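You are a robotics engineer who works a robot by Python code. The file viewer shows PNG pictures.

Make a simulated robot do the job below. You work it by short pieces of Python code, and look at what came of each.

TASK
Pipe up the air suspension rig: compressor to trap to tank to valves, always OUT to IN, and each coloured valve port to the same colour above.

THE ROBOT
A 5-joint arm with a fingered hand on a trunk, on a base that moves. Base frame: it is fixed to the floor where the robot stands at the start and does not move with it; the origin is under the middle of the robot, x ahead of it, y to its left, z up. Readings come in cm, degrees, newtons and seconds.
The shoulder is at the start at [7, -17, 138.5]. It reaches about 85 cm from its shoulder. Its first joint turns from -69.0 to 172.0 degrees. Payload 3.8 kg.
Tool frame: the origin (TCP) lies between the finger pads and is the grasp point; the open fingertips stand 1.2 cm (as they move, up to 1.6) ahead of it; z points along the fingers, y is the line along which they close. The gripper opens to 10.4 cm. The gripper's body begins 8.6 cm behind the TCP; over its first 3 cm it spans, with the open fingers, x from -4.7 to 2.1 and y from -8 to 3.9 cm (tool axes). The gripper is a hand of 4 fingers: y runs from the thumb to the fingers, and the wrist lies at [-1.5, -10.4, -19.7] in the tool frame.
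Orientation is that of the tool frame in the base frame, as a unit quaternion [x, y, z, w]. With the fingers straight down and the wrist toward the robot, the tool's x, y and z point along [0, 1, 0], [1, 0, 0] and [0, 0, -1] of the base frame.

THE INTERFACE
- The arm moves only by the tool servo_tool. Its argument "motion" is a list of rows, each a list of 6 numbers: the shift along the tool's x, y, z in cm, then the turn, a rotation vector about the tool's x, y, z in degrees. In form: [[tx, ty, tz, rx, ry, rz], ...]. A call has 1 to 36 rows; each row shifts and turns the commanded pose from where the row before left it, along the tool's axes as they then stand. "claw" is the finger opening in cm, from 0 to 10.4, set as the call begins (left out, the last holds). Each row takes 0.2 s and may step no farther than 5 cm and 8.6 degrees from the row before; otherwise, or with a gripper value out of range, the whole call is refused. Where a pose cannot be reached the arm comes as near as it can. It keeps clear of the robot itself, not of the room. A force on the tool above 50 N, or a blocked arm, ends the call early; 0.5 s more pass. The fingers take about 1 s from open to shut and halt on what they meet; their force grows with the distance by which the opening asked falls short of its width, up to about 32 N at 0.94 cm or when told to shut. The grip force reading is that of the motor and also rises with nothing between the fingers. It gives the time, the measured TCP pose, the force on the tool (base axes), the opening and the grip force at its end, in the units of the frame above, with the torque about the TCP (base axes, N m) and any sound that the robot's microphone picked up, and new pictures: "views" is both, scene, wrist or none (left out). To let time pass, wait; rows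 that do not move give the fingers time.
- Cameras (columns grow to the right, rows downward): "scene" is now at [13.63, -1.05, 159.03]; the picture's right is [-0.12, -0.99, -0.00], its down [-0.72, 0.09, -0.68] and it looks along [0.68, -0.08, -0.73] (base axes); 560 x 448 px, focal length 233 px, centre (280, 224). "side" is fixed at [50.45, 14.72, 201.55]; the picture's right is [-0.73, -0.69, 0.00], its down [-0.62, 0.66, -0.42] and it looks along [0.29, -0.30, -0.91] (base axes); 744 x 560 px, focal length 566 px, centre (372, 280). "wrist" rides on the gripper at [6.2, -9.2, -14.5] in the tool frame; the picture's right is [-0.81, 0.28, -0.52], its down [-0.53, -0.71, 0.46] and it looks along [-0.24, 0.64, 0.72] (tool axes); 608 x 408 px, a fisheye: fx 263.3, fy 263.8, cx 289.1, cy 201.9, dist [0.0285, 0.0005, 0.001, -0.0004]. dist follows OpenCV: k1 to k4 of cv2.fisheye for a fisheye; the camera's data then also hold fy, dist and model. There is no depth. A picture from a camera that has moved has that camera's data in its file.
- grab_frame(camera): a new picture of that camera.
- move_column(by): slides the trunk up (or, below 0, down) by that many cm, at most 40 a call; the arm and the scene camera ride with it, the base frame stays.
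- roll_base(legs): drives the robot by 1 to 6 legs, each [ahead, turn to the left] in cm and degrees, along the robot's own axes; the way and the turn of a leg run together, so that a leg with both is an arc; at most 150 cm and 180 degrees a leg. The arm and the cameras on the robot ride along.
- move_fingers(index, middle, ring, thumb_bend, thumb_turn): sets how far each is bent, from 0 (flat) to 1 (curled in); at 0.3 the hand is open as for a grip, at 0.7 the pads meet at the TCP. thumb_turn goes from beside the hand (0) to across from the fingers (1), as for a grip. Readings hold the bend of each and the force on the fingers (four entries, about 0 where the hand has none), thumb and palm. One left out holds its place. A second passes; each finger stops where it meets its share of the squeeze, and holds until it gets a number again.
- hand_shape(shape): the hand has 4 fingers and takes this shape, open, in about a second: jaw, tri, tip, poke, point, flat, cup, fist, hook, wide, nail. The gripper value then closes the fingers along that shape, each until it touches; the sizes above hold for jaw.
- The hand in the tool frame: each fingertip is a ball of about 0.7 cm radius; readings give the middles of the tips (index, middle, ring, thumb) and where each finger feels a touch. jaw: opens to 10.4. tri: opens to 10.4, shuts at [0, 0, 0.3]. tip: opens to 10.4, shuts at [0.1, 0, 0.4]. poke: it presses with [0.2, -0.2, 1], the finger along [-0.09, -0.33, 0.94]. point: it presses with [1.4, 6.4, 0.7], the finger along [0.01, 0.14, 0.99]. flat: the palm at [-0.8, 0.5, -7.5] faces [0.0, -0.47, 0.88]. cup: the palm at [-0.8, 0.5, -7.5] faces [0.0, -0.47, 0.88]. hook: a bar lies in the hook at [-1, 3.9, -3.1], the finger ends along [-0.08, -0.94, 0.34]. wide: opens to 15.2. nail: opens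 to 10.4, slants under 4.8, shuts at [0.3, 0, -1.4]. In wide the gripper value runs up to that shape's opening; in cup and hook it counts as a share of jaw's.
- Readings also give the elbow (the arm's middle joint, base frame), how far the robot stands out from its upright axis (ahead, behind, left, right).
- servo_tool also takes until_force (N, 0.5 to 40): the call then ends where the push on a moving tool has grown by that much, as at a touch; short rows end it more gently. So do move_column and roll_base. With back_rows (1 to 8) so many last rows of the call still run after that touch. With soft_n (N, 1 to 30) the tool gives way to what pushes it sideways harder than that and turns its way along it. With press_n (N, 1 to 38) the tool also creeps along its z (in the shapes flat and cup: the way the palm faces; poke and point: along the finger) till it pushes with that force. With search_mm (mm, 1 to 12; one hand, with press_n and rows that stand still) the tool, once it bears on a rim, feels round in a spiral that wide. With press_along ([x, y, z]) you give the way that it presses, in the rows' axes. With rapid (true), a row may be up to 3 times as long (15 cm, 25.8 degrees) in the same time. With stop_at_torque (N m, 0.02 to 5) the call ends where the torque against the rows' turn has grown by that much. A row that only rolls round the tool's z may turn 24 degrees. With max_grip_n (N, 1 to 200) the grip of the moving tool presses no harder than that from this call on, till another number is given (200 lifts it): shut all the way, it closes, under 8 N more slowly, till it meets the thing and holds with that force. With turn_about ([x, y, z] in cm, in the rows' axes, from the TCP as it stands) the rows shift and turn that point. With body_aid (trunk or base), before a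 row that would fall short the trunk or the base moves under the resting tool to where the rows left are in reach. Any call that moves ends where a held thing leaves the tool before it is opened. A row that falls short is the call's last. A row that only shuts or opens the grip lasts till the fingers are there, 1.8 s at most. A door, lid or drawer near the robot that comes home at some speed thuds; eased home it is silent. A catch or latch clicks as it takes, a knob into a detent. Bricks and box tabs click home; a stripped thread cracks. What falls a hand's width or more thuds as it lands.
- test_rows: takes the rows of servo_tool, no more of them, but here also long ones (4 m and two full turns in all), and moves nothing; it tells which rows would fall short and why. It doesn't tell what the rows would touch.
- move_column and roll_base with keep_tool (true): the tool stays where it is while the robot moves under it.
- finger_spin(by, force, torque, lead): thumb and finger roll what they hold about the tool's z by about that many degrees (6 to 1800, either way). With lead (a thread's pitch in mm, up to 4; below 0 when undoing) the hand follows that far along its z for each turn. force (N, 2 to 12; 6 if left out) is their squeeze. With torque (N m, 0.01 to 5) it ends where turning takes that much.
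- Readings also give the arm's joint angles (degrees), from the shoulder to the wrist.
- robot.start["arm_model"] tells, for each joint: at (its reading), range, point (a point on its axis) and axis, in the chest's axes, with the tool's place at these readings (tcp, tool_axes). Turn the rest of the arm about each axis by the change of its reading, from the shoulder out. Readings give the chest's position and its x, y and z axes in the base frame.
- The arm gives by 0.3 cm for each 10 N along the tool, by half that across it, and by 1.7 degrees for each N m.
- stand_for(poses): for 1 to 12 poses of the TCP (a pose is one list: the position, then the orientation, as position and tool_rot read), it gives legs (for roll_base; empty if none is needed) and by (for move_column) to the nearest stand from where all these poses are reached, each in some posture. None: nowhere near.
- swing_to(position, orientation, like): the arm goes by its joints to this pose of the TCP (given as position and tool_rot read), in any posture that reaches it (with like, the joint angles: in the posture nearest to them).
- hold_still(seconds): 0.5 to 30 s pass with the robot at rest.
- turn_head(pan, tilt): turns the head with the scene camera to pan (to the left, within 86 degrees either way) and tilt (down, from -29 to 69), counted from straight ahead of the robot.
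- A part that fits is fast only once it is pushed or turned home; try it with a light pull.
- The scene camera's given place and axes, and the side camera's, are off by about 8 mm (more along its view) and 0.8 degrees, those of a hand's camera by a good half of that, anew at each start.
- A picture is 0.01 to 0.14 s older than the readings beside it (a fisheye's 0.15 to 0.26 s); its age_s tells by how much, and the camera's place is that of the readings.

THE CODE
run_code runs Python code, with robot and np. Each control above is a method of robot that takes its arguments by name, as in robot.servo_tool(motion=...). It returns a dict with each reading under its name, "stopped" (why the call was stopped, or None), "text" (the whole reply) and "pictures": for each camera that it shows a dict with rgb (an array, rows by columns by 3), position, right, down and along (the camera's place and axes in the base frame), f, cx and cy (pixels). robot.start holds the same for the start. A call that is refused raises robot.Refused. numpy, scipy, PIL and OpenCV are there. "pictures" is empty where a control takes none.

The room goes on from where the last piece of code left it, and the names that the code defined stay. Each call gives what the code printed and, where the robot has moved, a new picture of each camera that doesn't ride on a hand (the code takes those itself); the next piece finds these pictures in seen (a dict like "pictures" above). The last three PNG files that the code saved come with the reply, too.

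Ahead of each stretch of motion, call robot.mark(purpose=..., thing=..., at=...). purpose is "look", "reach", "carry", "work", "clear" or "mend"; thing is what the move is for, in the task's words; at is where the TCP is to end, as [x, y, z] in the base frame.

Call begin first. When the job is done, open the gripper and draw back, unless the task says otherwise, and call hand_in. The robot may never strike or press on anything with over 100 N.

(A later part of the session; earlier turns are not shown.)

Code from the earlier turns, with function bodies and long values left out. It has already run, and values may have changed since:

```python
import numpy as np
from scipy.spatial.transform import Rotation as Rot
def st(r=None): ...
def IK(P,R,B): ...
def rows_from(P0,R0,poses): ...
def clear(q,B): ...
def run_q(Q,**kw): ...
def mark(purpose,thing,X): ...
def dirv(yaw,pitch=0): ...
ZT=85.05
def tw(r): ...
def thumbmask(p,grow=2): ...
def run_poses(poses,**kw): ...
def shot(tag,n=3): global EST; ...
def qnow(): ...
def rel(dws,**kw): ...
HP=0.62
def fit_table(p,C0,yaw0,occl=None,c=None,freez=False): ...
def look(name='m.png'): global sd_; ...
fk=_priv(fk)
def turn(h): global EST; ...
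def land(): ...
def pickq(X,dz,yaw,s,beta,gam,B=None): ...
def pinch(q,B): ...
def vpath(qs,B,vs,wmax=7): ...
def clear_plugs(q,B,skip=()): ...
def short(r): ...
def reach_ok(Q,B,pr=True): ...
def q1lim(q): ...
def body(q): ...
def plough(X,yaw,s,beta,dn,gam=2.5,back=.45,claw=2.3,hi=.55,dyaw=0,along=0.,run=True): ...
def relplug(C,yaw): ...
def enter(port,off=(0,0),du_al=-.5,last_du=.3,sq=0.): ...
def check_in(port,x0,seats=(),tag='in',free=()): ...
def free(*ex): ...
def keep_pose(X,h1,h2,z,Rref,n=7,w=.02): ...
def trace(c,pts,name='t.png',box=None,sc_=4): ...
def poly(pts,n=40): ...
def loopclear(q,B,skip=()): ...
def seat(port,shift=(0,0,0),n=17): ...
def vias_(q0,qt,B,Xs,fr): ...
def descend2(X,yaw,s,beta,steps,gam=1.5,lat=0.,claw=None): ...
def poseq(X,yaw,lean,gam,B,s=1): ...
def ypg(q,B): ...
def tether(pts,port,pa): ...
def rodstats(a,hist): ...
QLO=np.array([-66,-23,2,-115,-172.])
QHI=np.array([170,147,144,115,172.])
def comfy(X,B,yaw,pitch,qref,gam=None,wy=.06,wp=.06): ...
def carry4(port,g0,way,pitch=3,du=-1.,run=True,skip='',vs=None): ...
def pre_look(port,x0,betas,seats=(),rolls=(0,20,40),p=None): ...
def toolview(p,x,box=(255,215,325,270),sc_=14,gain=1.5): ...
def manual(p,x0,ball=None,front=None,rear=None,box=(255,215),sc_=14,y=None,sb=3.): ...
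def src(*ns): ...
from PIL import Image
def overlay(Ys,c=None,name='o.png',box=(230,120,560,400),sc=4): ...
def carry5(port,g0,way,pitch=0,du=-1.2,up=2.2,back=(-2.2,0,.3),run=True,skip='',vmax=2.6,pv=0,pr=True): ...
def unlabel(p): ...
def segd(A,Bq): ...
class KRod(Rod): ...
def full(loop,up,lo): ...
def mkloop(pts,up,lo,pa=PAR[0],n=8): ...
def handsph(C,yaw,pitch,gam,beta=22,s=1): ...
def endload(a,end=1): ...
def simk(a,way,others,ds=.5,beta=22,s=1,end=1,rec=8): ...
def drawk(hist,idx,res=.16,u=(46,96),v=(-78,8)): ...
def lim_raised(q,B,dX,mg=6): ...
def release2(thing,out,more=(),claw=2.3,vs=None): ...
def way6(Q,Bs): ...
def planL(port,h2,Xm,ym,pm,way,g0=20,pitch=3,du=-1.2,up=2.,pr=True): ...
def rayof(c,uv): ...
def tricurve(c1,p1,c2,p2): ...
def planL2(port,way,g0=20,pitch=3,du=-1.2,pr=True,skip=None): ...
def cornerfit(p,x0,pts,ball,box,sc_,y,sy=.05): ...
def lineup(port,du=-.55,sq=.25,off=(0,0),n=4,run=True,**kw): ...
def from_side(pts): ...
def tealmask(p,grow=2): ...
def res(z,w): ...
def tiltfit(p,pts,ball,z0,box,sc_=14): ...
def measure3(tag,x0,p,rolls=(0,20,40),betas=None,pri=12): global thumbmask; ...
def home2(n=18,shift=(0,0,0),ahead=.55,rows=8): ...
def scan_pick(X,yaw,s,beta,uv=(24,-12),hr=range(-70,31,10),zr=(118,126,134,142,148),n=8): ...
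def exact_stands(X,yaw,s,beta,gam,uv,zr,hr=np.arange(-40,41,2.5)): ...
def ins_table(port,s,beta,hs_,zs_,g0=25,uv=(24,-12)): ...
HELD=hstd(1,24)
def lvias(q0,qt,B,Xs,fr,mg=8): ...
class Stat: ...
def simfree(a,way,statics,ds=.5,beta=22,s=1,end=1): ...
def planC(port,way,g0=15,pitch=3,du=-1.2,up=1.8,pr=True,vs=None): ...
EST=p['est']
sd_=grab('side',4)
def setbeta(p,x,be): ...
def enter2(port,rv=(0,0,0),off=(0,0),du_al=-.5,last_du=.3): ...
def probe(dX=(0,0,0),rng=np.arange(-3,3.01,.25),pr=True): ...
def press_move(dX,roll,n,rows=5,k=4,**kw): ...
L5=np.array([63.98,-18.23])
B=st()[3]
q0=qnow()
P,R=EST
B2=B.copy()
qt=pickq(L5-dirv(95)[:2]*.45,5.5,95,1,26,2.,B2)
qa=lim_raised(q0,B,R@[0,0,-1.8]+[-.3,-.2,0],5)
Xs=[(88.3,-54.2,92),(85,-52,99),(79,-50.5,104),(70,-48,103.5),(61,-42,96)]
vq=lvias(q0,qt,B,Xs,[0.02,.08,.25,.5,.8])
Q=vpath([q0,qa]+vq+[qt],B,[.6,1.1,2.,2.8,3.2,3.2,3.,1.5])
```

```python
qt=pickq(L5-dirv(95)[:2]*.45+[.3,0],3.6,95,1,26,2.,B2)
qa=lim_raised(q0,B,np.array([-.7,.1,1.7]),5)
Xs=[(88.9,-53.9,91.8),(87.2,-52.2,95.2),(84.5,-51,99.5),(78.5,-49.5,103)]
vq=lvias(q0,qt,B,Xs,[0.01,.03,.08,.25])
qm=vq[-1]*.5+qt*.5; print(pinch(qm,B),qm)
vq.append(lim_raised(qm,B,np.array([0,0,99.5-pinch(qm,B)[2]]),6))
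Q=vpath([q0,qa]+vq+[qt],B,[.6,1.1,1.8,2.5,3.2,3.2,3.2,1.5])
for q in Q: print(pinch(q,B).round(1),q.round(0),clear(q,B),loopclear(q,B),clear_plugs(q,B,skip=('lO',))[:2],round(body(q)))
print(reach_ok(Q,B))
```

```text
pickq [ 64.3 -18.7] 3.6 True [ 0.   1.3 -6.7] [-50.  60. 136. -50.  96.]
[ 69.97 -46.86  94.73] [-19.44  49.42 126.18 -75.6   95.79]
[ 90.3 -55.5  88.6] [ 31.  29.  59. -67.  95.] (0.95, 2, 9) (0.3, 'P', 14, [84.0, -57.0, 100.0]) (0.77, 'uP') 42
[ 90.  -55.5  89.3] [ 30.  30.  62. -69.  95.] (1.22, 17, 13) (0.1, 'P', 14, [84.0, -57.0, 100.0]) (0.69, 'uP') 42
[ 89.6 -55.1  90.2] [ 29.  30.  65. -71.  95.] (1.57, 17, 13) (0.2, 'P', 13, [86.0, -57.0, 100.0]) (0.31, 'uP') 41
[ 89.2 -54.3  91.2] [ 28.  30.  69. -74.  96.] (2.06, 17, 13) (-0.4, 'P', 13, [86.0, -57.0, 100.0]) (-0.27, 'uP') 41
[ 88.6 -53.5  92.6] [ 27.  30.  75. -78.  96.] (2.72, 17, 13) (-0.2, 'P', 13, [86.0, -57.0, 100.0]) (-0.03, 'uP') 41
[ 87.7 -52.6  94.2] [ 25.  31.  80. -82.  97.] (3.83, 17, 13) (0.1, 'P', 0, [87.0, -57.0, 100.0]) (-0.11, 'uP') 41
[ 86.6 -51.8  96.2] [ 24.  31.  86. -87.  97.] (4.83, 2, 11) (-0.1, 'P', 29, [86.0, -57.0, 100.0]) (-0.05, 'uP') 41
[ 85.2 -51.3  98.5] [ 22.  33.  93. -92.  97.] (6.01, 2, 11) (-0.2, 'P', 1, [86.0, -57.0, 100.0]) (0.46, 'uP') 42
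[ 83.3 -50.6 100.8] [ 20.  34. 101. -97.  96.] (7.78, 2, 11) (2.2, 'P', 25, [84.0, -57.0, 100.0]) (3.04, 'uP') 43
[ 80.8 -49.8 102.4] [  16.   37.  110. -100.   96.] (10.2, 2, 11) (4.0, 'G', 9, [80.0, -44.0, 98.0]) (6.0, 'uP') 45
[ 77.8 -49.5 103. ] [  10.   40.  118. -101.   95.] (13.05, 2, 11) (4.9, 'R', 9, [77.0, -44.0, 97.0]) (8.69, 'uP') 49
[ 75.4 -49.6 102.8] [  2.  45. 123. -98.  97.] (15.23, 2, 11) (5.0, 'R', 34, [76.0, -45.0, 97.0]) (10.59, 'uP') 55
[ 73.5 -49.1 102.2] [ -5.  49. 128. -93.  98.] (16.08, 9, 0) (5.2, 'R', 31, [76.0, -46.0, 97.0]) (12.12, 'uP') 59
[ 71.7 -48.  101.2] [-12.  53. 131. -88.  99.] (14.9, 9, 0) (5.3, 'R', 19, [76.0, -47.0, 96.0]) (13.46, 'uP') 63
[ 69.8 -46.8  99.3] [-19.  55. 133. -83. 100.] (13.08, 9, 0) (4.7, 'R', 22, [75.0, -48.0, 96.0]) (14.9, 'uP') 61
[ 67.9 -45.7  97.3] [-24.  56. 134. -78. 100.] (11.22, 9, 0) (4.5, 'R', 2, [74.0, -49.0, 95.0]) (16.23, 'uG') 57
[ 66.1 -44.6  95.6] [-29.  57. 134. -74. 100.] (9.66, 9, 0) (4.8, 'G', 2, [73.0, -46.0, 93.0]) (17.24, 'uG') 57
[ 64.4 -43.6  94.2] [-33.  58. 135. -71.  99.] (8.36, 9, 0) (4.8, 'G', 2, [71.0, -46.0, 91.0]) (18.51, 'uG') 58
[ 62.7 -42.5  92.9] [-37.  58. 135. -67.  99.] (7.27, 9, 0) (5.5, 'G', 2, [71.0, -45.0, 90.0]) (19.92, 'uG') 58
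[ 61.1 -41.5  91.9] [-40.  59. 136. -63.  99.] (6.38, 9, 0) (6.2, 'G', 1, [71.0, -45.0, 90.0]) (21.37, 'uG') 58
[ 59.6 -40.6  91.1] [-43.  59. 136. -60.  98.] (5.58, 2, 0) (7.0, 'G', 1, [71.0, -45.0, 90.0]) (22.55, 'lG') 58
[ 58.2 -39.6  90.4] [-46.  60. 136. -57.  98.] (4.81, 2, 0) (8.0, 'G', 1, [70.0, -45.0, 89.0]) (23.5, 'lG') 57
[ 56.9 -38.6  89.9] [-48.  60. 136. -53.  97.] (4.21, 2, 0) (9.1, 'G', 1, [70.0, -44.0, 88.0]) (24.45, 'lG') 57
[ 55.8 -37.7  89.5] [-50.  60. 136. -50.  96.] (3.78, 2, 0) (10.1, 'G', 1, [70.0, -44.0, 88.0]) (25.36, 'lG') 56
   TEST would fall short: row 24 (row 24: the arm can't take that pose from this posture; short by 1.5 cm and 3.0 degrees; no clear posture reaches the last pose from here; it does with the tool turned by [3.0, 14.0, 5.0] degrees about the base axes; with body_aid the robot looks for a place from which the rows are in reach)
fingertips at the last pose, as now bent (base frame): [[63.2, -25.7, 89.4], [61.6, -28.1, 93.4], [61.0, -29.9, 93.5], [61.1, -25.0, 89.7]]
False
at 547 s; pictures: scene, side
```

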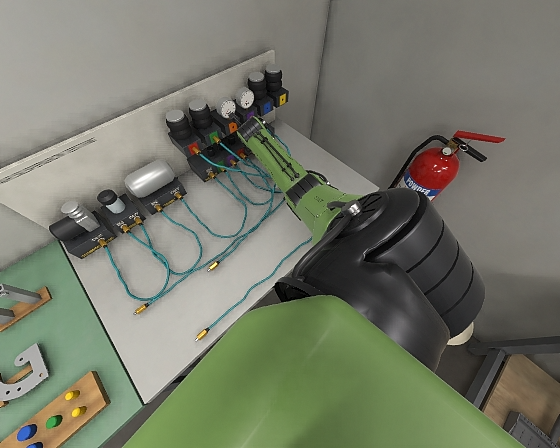

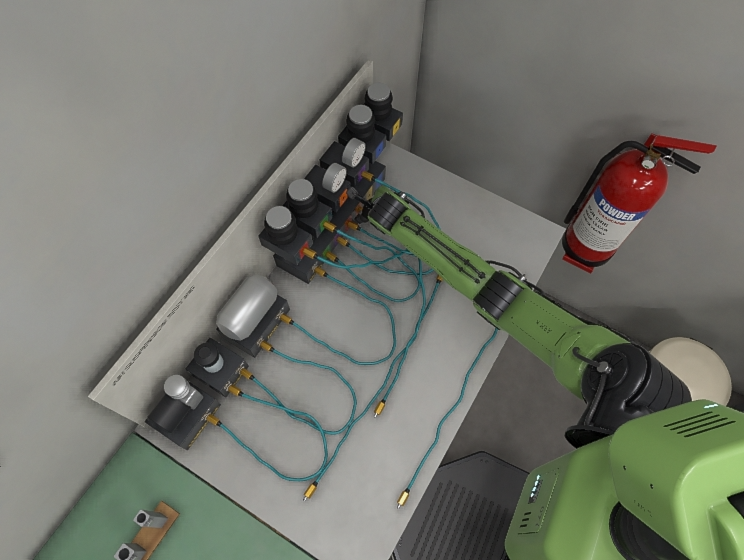

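```python
def okq(q,base=Q[:14]):
    qs=list(base)+[base[-1]+(np.array(q,float)-base[-1])*t for t in np.linspace(0,1,9)[1:]]
    rows=rows_from(EST[0],EST[1],[fk(x,B)[:2] for x in qs]); t=robot.test_rows(motion=rows)['text']; return t.startswith('every row'),t
for q1 in (40,45,50,55,60,65):
    print(q1,[ (q0_,int(okq([q0_,q1,130,-42,92])[0])) for q0_ in (-44,-47,-50,-53,-56)])
print([(q2,int(okq([-50,60,q2,-50,96])[0])) for q2 in (120,124,128,132,134,136,138)])
print(okq([-49,50,127,-36,89]))
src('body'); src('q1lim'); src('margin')
```

```text
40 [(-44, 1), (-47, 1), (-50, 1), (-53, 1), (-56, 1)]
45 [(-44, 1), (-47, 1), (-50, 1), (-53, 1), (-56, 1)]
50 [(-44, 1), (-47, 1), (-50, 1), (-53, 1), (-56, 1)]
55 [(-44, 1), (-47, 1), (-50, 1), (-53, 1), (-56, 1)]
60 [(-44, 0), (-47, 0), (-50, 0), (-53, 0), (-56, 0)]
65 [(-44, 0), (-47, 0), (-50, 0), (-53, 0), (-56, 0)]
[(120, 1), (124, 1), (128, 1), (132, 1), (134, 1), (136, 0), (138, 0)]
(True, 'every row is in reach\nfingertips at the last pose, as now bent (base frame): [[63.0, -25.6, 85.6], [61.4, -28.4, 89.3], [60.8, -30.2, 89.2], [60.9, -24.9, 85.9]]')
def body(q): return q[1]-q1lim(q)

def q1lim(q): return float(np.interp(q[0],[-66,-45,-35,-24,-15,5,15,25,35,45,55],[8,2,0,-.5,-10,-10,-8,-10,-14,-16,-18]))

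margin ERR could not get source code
at 547 s; pictures: scene, side
```

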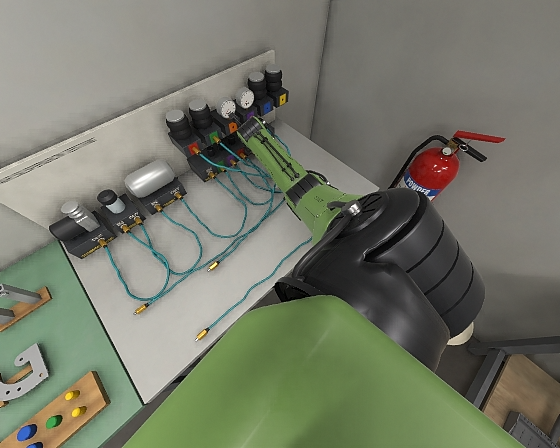

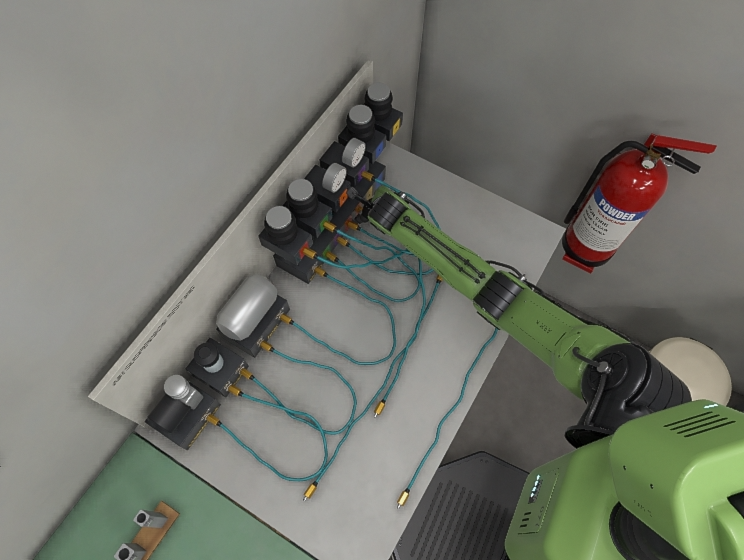

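```python
mark('clear','orange hose plug at the orange valve port',np.array([78.5,-49.5,102]))
r=rel([[0,-.2,0]],claw=1.5,max_grip_n=200); tw(r)
B=st()[3]; q0=qnow()
qt=pickq(L5-dirv(95)[:2]*.45+[.3,0],3.4,95,1,26,2.,B2)
qa=lim_raised(q0,B,np.array([-.7,.2,1.7]),5)
Xs=[(88.8,-53.9,91.8),(87.0,-52.0,95.2),(84.3,-50.8,99.5),(78.5,-49.5,103)]
vq=lvias(q0,qt,B,Xs,[0.01,.03,.08,.25])
qm=vq[-1]*.5+qt*.5
vq.append(lim_raised(qm,B,np.array([0,0,99.-pinch(qm,B)[2]]),6))
Q=vpath([q0,qa]+vq+[qt],B,[.6,1.1,1.8,2.5,3.2,3.2,3.2,1.5])
print(len(Q),reach_ok(Q,B))
```

```text
t=548.0 stop=None P=[ 90.91 -55.64  86.91] q=[ 31.8  29.2  56.8 -64.7  94.3] B=[ 24.01 -12.     5.8  130.68] F=[ 0.1  0.4 -1.1] w=0.86 gf=0.1 {"joints allow a turn about the tool's z of": [30.0, 0.0]}
   touch w [] balls [array([ 90.7 , -57.08,  87.88]), array([ 90.75, -54.43,  88.63])] ff [0.0, 0.0, 0.0, 0.0, 0.1, 0.1]
   pickq [ 64.3 -18.7] 3.4 True [ 0.3  1.3 -6.4] [-50.  60. 136. -49.  96.]
   TEST would fall short: row 24 (row 24: the arm can't take that pose from this posture; short by 1.5 cm and 3.0 degrees; no clear posture reaches the last pose from here; with body_aid the robot looks for a place from which the rows are in reach)
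fingertips at the last pose, as now bent (base frame): [[63.3, -25.6, 89.1], [61.4, -28.0, 93.2], [60.8, -29.7, 93.3], [60.5, -24.8, 89.6]]
24 False
at 548 s; pictures: scene, side
```

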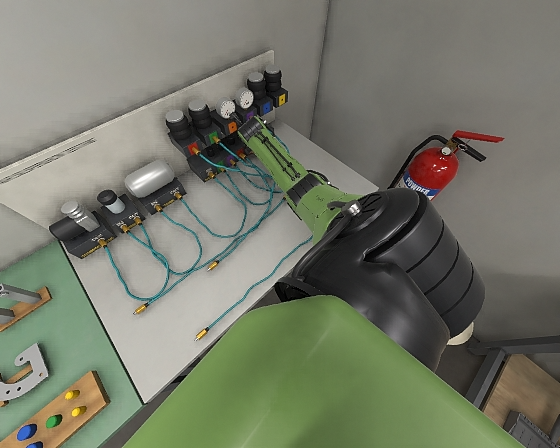

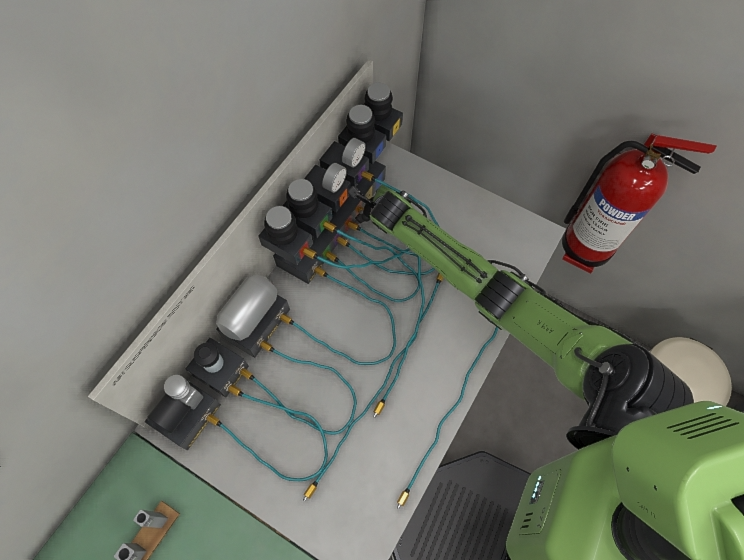

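```python
def jac(q,B):
    P,R=fk(q,B)[:2]; J=[]
    for i in range(5):
        dq=np.zeros(5); dq[i]=.1; P2,R2=fk(q+dq,B)[:2]; J.append(np.r_[(P2-P)*10,np.degrees(Rot.from_matrix(R2@R.T).as_rotvec())*10*.3])
    return np.array(J).T
for q in (Q[-4],Q[-2],Q[-1],np.array([-44,60,130,-42,92.]),np.array([-49,50,127,-36,89.]),np.array([-50,55,130,-42,92.])):
    Uu,Ss,Vv=np.linalg.svd(jac(q,B)); print(q.round(0),Ss.round(3),Uu[:,-1].round(2), np.array(fk(q,B)[3]).round(1),np.array(fk(q,B)[4]).round(1))
rows=rows_from(EST[0],EST[1],[fk(x,B)[:2] for x in Q])
for ax in range(6):
    o=[]
    for a in (-2,-1,-.5,.5,1,2):
        rw=[list(x) for x in rows]; rw[-1][ax]+=a*(1 if ax>2 else .4); o.append(int(robot.test_rows(motion=rw)['text'].startswith('every row')))
    print(ax,o)
```

```text
[-43.  59. 135. -59.  98.] [1.13 0.77 0.43 0.21 0.07] [ 0.37  0.16 -0.01  0.08  0.91  0.01] [ 46.6 -40.4 107.6] [ 32.7 -28.2 130.7]
[-48.  59. 136. -52.  97.] [1.13 0.76 0.43 0.2  0.07] [ 0.4   0.28 -0.14 -0.07  0.86  0.01] [ 44.6 -40.6 106.8] [ 32.7 -28.2 130.7]
[-50.  60. 136. -49.  96.] [1.13 0.76 0.43 0.19 0.07] [ 0.4   0.33 -0.19 -0.12  0.82  0.02] [ 43.8 -40.6 106.5] [ 32.7 -28.2 130.7]
[-44.  60. 130. -42.  92.] [1.16 0.79 0.42 0.18 0.09] [ 0.43  0.31 -0.2  -0.1   0.81  0.05] [ 47.1 -42.4 105.7] [ 32.7 -28.2 130.7]
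[-49.  50. 127. -36.  89.] [1.22 0.73 0.42 0.17 0.11] [ 0.38  0.25 -0.22  0.1   0.82  0.25] [ 42.8 -42.  101.9] [ 32.7 -28.2 130.7]
[-50.  55. 130. -42.  92.] [1.18 0.76 0.42 0.18 0.09] [ 0.39  0.27 -0.21  0.01  0.84  0.13] [ 43.3 -41.9 103.7] [ 32.7 -28.2 130.7]
0 [0, 0, 0, 1, 1, 1]
1 [0, 0, 0, 0, 1, 1]
2 [0, 0, 0, 1, 1, 1]
3 [0, 0, 0, 1, 1, 1]
4 [1, 1, 1, 0, 0, 0]
5 [0, 0, 0, 0, 1, 1]
at 548 s; pictures: scene, side
```

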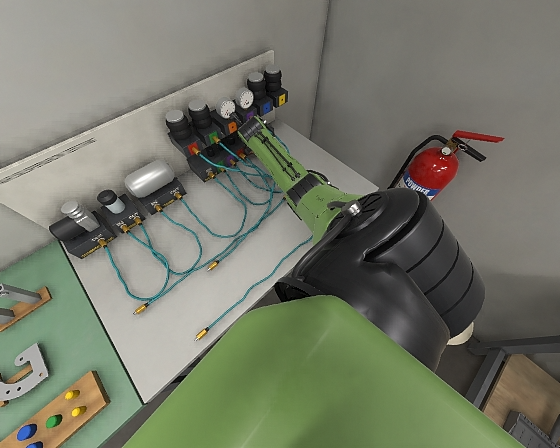

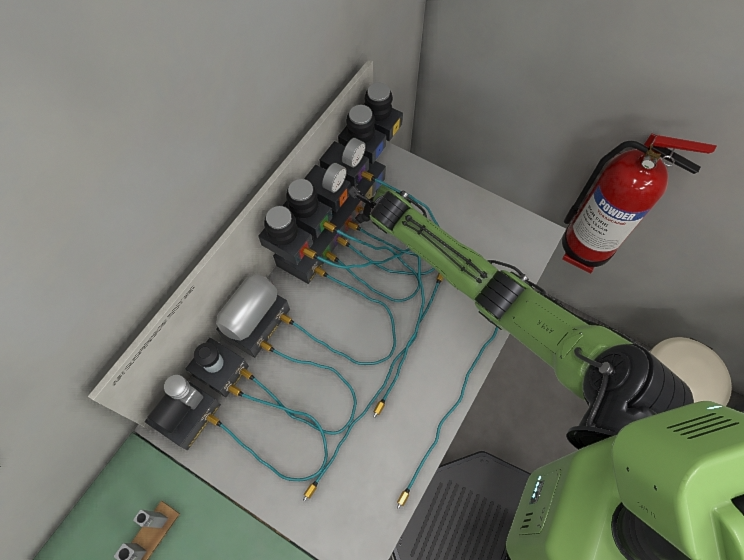

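```python
def centre_rows(poses,ax=4,rng=np.arange(-7,7.1,.5),idx=None):
    """tilt (tool axis) that centres the given poses in what the arm accepts"""
    out=[]
    for i in (idx or [len(poses)-1]):
        ok=[]
        for a in rng:
            ps=list(poses[:i+1]); rv=np.zeros(3); rv[ax-3]=np.radians(a); ps[-1]=(ps[-1][0],ps[-1][1]@Rot.from_rotvec(rv).as_matrix())
            ok.append(robot.test_rows(motion=rows_from(EST[0],EST[1],ps))['text'].startswith('every row'))
        ok=np.array(ok); print(i,''.join('x' if k else '.' for k in ok)); out.append((rng[ok].min()+rng[ok].max())/2 if ok.any() else None)
    return out
ps=[fk(x,B)[:2] for x in Q]
cs=centre_rows(ps,idx=[14,17,20,22,23]); print(cs)
```

```text
14 xxxxxxxxxxxxxxxxxxxxxxxxxxx..
17 xxxxxxxxxxxxxxxxxxx..........
20 .......xxxxxxxxx.............
22 .......xxxxxxxx..............
23 .......xxxxxxx...............
[np.float64(-0.5), np.float64(-2.5), np.float64(-1.5), np.float64(-1.75), np.float64(-2.0)]
at 548 s; pictures: scene, side
```

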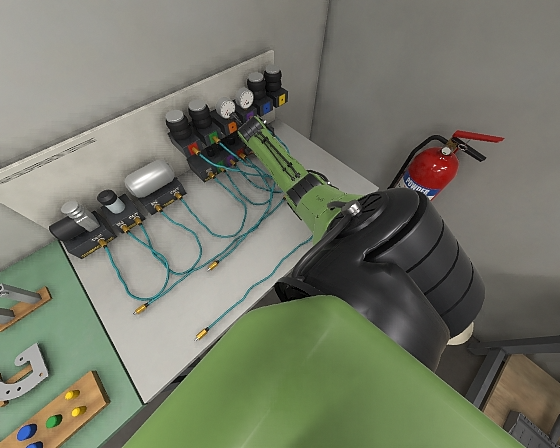

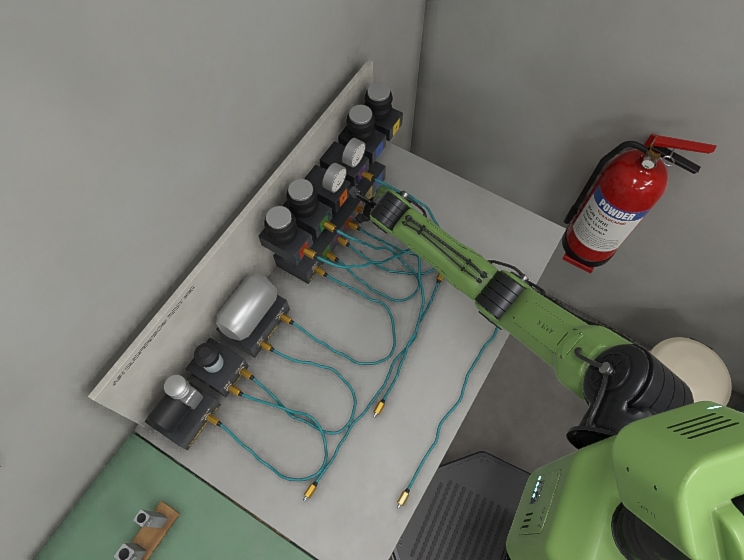

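```python
def tilt_ps(ps,idx,a,ax=4):
    out=[]
    for i,(P_,R_) in enumerate(ps):
        rv=np.zeros(3); rv[ax-3]=np.radians(np.interp(i,idx,a)); out.append((P_,R_@Rot.from_rotvec(rv).as_matrix()))
    return out
def ps_ok(ps): 
    t=robot.test_rows(motion=rows_from(EST[0],EST[1],ps))['text']; ok=t.startswith('every row')
    if not ok: print(t[:300])
    return ok
ps2=tilt_ps(ps,[13,20,23],[0,-1.5,-2.]); assert ps_ok(ps2)
r=run_poses(ps2[:11],claw=1.5) if False else None
r=run_poses(ps2); tw(r); print(short(r))
```

```text
t=553.7 stop=None P=[ 55.37 -37.44  88.15] q=[-50.5  60.5 136.8 -51.1  95.7] B=[ 24.03 -12.01   5.85 130.67] F=[-0.9  0.6  0.3] w=1.47 gf=0.0 {"joints allow a turn about the tool's z of": [0.0, 0.0]}
   err [-0.28 -0.23  0.32] [ 0.35 -0.15  0.13]
   touch w [] balls [array([ 56.79, -38.15,  89.37]), array([ 54.07, -37.01,  89.67])] ff [0.0, 0.0, 0.0, 0.0, 0.0, 0.0]
False
at 554 s; pictures: scene, side
```

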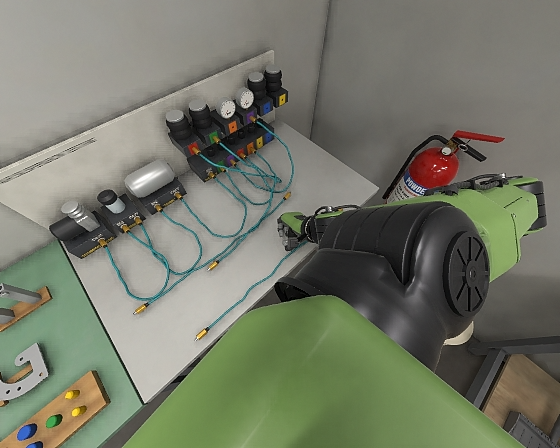

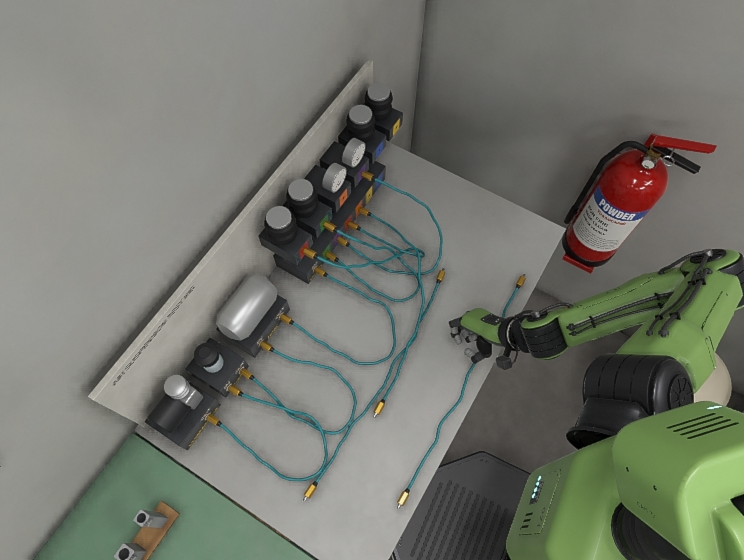

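```python
look()
im=Image.fromarray(sd_['rgb']).crop((250,130,480,380)).resize((1150,1250),Image.BICUBIC); im.save('c.png')
```

```text
[([91.48, 1.6], 1.0, 87), ([91.46, -5.5], 0.0, 90), ([67.75, -51.04], 101.0, 61), ([67.06, 2.41], 87.0, 100), ([64.1, -18.21], 95.0, 85), ([51.72, -59.39], 91.0, 59), ([51.16, -6.04], 98.0, 45)]
at 554 s; pictures: m.png, c.png
```

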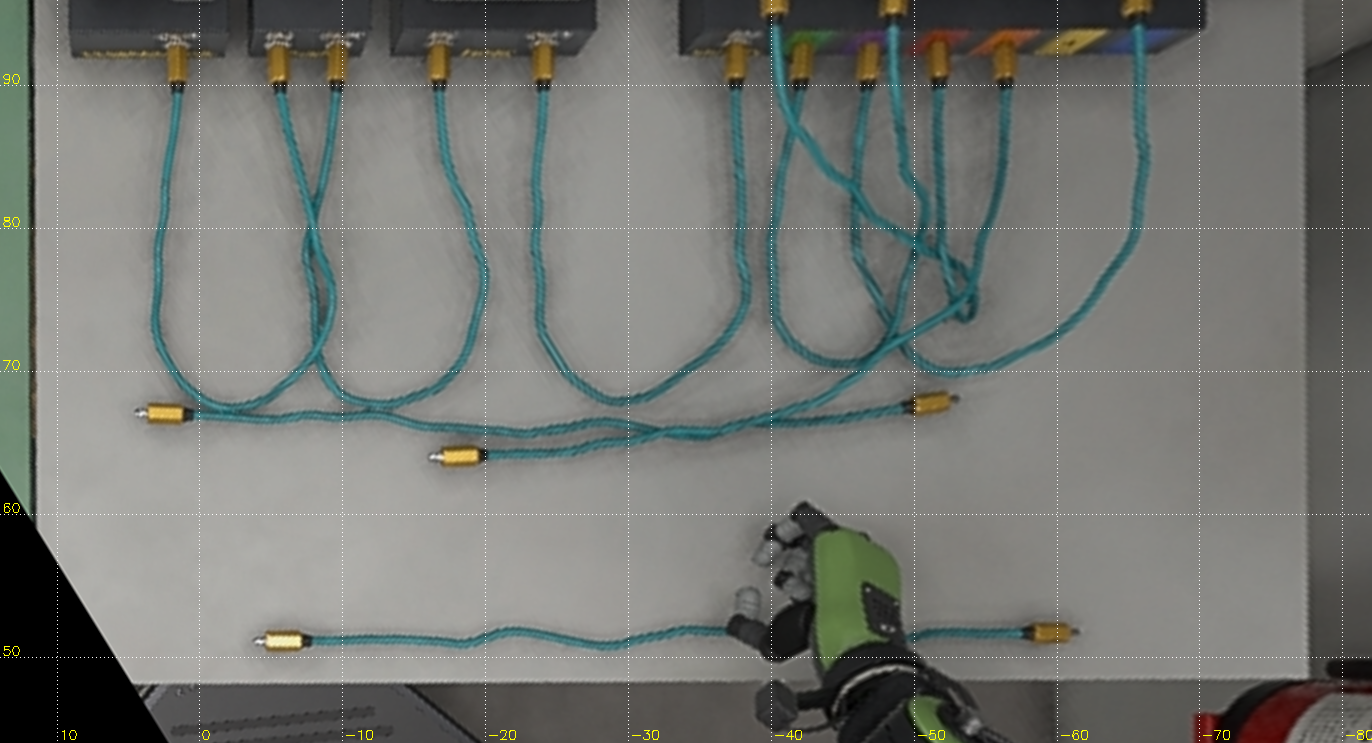

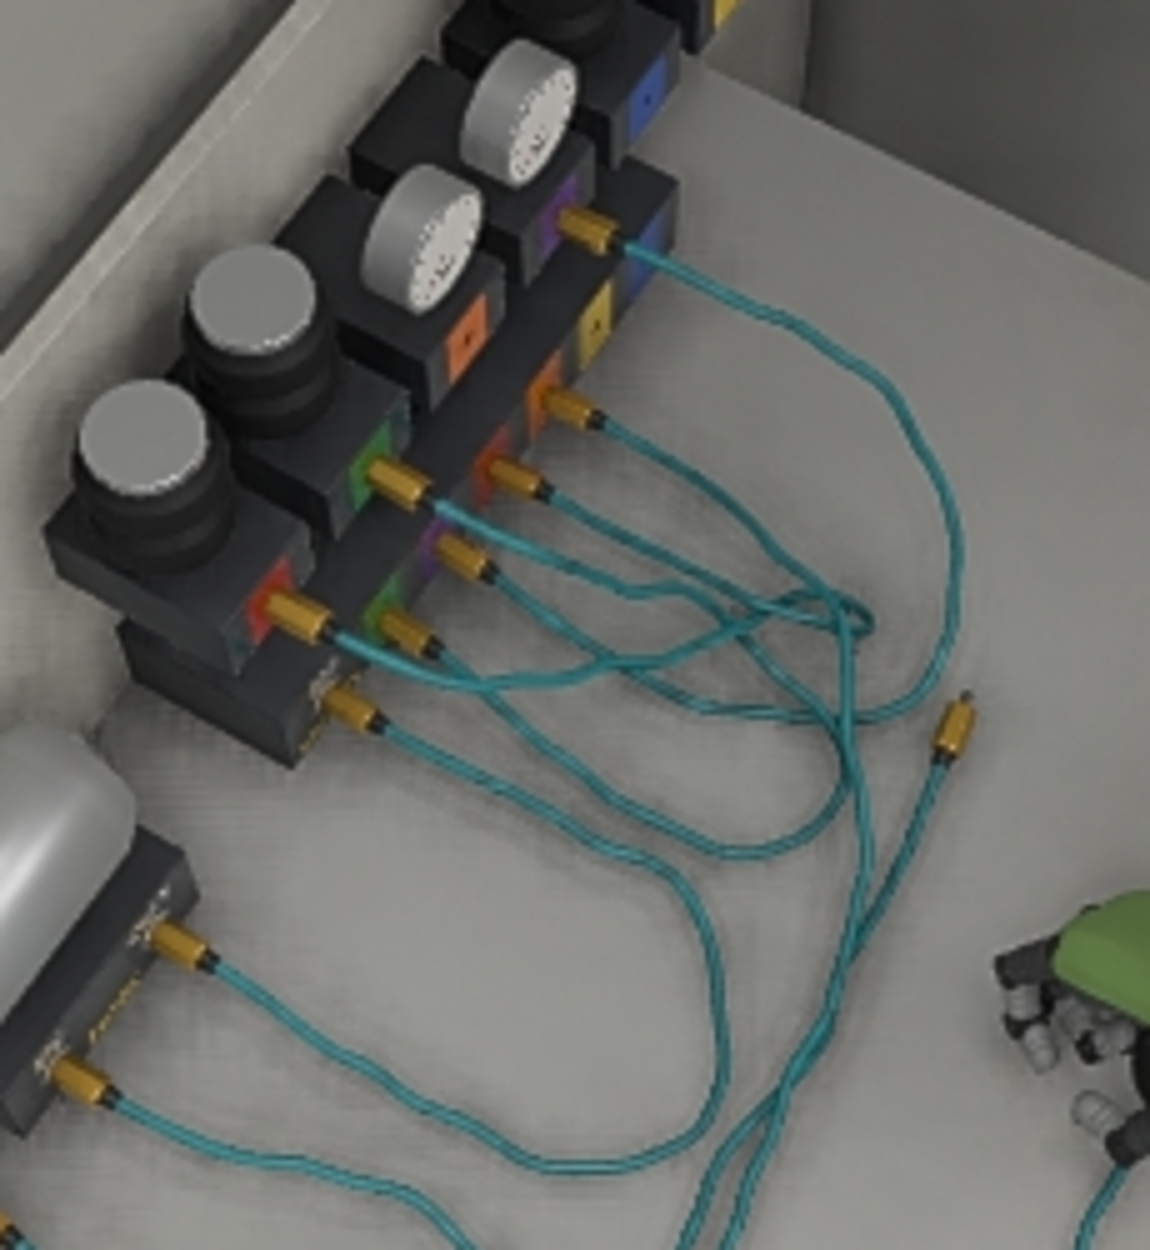

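```python
L5=np.array([64.05,-18.22])
mark('reach','free plug of the orange hose',np.array([L5[0],L5[1],ZT]))
r=turn(35.5)
p=shot('L5 pre'); HELD['s']=1
C,yw,im=fit_table(p,np.r_[L5,ZT+HP],95,occl=thumbmask(p)|tealmask(p)); relplug(C,yw)
Image.fromarray(p['rgb']).resize((1216,816)).save('w.png'); Image.fromarray(im).save('f.png')
```

```text
base 29.7 (3.87, 2, 0)
t=555.7 stop=None P=[ 63.91 -18.4   88.01] q=[-50.4  60.1 136.7 -51.   95.4] B=[ 24.04 -12.04  35.77 130.67] F=[0.2 0.8 0.2] w=1.47 gf=0.1 
table plug [ 63.99 -18.31  85.67] yaw 91.5  cost/n 0.31
   pinch behind centre 0.14 lat -0.06 hand yaw -84.3 ball z [np.float64(89.24), np.float64(89.53)]
at 556 s; pictures: scene, side, w.png, f.png
```

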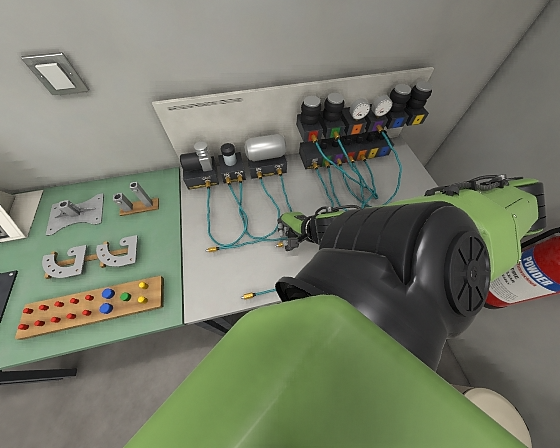

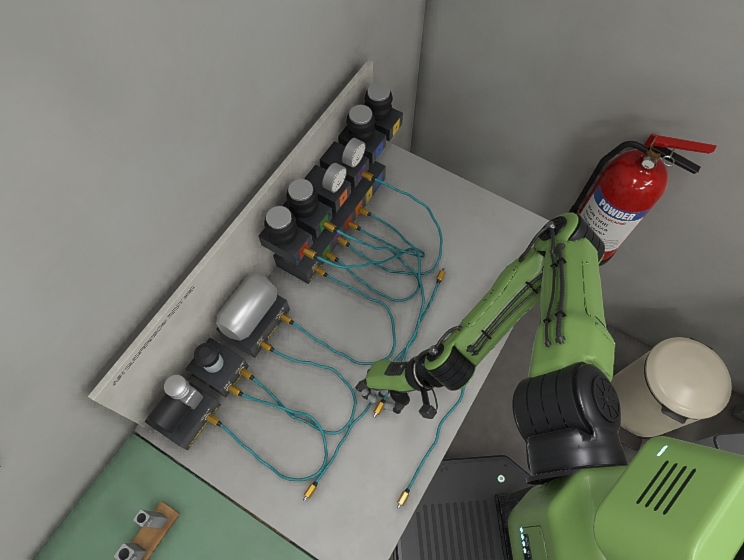

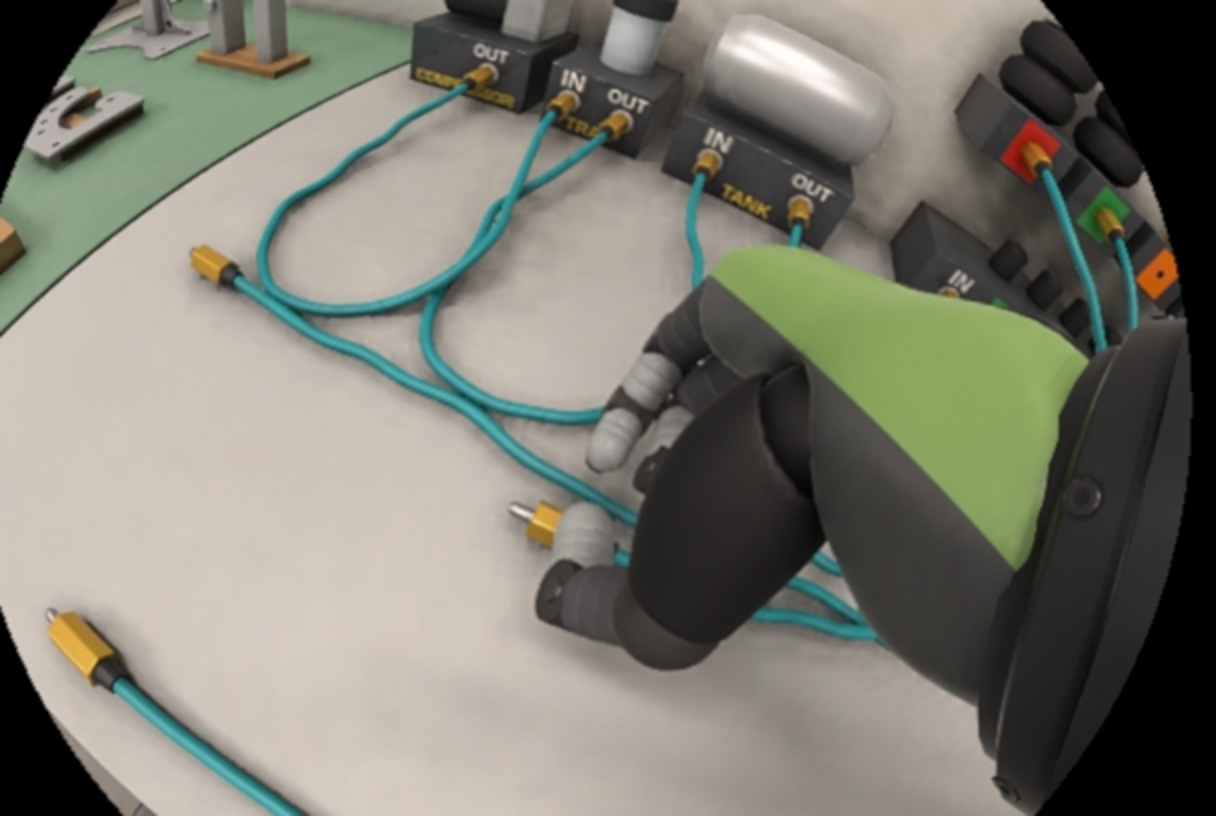

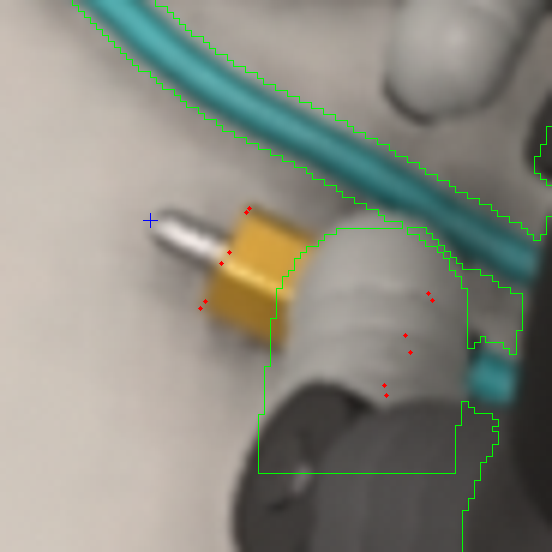

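```python
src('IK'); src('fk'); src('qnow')
P,R,q,B=st(); print(IK(P,R,B),IK(*EST,B),q, fk(q,B)[0]-P, np.degrees(Rot.from_matrix(fk(q,B)[1]@R.T).as_rotvec()))
print(centre_rows([EST]))
Qp=plough(C[:2],93,1,26,2.3,run=False)
for q in Qp: print(pinch(q,B).round(2),q.round(1))
ps=[fk(x,B)[:2] for x in Qp]; print(centre_rows(ps,idx=[2,5,8,len(ps)-1]))
```

```text
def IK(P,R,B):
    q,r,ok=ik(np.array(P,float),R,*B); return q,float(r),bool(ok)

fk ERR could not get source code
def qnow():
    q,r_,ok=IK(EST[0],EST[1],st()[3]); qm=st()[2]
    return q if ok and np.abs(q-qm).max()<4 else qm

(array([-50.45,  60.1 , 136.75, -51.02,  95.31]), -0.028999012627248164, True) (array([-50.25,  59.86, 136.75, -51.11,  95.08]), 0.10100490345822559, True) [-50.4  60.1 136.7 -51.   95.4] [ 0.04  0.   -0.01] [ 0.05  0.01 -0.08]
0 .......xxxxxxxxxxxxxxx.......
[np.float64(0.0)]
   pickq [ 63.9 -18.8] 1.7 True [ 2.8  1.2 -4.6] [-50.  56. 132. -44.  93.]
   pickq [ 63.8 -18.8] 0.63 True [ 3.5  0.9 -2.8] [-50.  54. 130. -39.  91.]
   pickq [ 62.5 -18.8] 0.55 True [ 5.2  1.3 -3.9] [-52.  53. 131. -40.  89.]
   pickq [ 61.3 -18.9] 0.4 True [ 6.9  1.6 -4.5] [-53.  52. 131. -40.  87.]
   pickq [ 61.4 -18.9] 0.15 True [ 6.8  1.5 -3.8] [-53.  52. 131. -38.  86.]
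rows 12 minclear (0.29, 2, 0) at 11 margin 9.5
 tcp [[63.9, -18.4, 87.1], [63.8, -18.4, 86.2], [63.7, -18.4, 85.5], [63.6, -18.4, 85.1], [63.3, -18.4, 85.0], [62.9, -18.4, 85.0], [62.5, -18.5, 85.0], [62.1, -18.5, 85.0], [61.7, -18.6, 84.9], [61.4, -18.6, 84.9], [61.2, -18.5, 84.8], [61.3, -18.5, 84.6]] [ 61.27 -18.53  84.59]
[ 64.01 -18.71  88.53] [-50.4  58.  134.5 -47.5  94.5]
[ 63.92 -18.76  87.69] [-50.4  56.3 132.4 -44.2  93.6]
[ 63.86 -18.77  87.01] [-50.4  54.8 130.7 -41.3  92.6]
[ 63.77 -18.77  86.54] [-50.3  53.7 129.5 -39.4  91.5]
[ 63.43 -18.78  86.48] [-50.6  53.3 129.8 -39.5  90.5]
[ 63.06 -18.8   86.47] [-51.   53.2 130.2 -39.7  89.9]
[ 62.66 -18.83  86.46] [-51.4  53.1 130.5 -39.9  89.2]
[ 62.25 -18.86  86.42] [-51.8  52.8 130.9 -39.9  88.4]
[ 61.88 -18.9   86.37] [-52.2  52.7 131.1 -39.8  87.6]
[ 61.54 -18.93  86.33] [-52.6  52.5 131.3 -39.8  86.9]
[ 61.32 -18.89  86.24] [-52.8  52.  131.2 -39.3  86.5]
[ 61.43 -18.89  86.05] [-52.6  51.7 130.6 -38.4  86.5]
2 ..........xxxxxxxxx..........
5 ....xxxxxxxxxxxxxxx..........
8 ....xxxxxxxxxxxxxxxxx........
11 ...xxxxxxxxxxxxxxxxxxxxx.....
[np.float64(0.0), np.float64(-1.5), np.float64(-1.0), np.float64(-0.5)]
at 556 s; pictures: scene, side
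```

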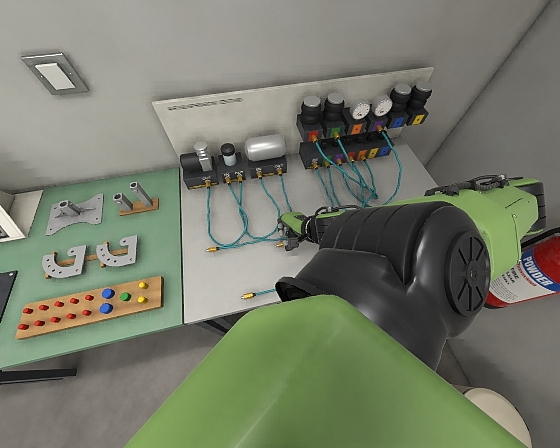

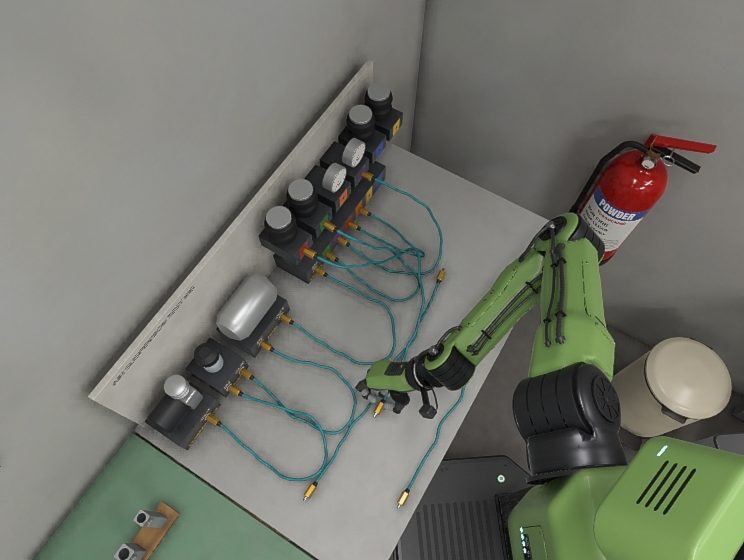

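```python
Qp=plough(C[:2],93.5,1,27.5,2.2,dyaw=6,run=False); assert reach_ok(Qp,B)
r=run_q(Qp,claw=2.3); assert not short(r) and not r['stopped']; land()
p=shot('L5 landed')
C2,yw2,im=fit_table(p,np.r_[61.8,-18.4,ZT+HP],99,occl=thumbmask(p)|tealmask(p)); relplug(C2,yw2)
Image.fromarray(p['rgb']).crop((180,140,420,340)).resize((960,800),Image.BICUBIC).save('w.png'); Image.fromarray(im).save('f.png')
```

```text
pickq [ 63.9 -18.8] 1.7 True [ 2.9  1.3 -5.6] [-51.  57. 132. -42.  94.]
   pickq [ 63.8 -18.8] 0.63 True [ 4.   1.  -3.5] [-51.  55. 129. -37.  92.]
   pickq [ 62.5 -18.8] 0.55 True [ 4.8  1.2 -3.9] [-53.  56. 129. -35.  90.]
   pickq [ 61.4 -18.9] 0.4 True [ 5.4  1.2 -3.7] [-55.  57. 129. -32.  88.]
   pickq [ 61.5 -18.9] 0.15 True [ 5.1  1.  -2.9] [-54.  56. 128. -30.  88.]
rows 13 minclear (0.31, 2, 0) at 12 margin 9.6
 tcp [[63.9, -18.4, 87.1], [63.8, -18.4, 86.3], [63.7, -18.4, 85.6], [63.7, -18.5, 85.1], [63.5, -18.2, 85.1], [63.1, -18.3, 85.1], [62.7, -18.4, 85.1], [62.4, -18.5, 85.0], [62.0, -18.6, 84.9], [61.6, -18.7, 84.8], [61.3, -18.7, 84.8], [61.2, -18.5, 84.8], [61.3, -18.5, 84.6]] [ 61.34 -18.5   84.61]
t=558.7 stop=None P=[ 61.24 -18.52  84.58] q=[-54.4  56.4 128.1 -30.6  88.5] B=[ 24.01 -12.03  35.72 130.65] F=[ 0.   0.6 -0.7] w=2.37 gf=0.0 {"joints allow a turn about the tool's z of": [0.0, 0.0]}
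   err [-0.1  -0.02 -0.03] [-0.13 -0.04  0.06]
t=559.5 stop=None P=[ 61.21 -18.53  84.46] q=[-54.2  55.8 127.7 -30.1  88. ] B=[ 24.05 -12.01  35.72 130.65] F=[ 0.3 -0.2  1.6] w=2.38 gf=0.0 {'mean force': [0.18, 0.2, 0.65], 'touch': [[-0.18, 2.19, -0.91], [-1.19, 0.35, -2.3], None, None], "joints allow a turn about the tool's z of": [0.0, -20.0]}
   touch w [array([ 63.51, -18.5 ,  85.08]), array([ 62.16, -20.4 ,  86.03]), None, None] balls [array([ 63.18, -18.31,  85.72]), array([ 59.56, -19.34,  86.07])] ff [1.6, 0.8, 0.0, 0.0, 0.0, 0.1]
   torque [-0.04 -0.04  0.  ]
table plug [ 61.89 -18.64  85.67] yaw 99.2  cost/n 1.49
   pinch behind centre 0.07 lat 0.46 hand yaw -75.4 ball z [np.float64(85.69), np.float64(86.04)]
at 560 s; pictures: scene, side, w.png, f.png
```

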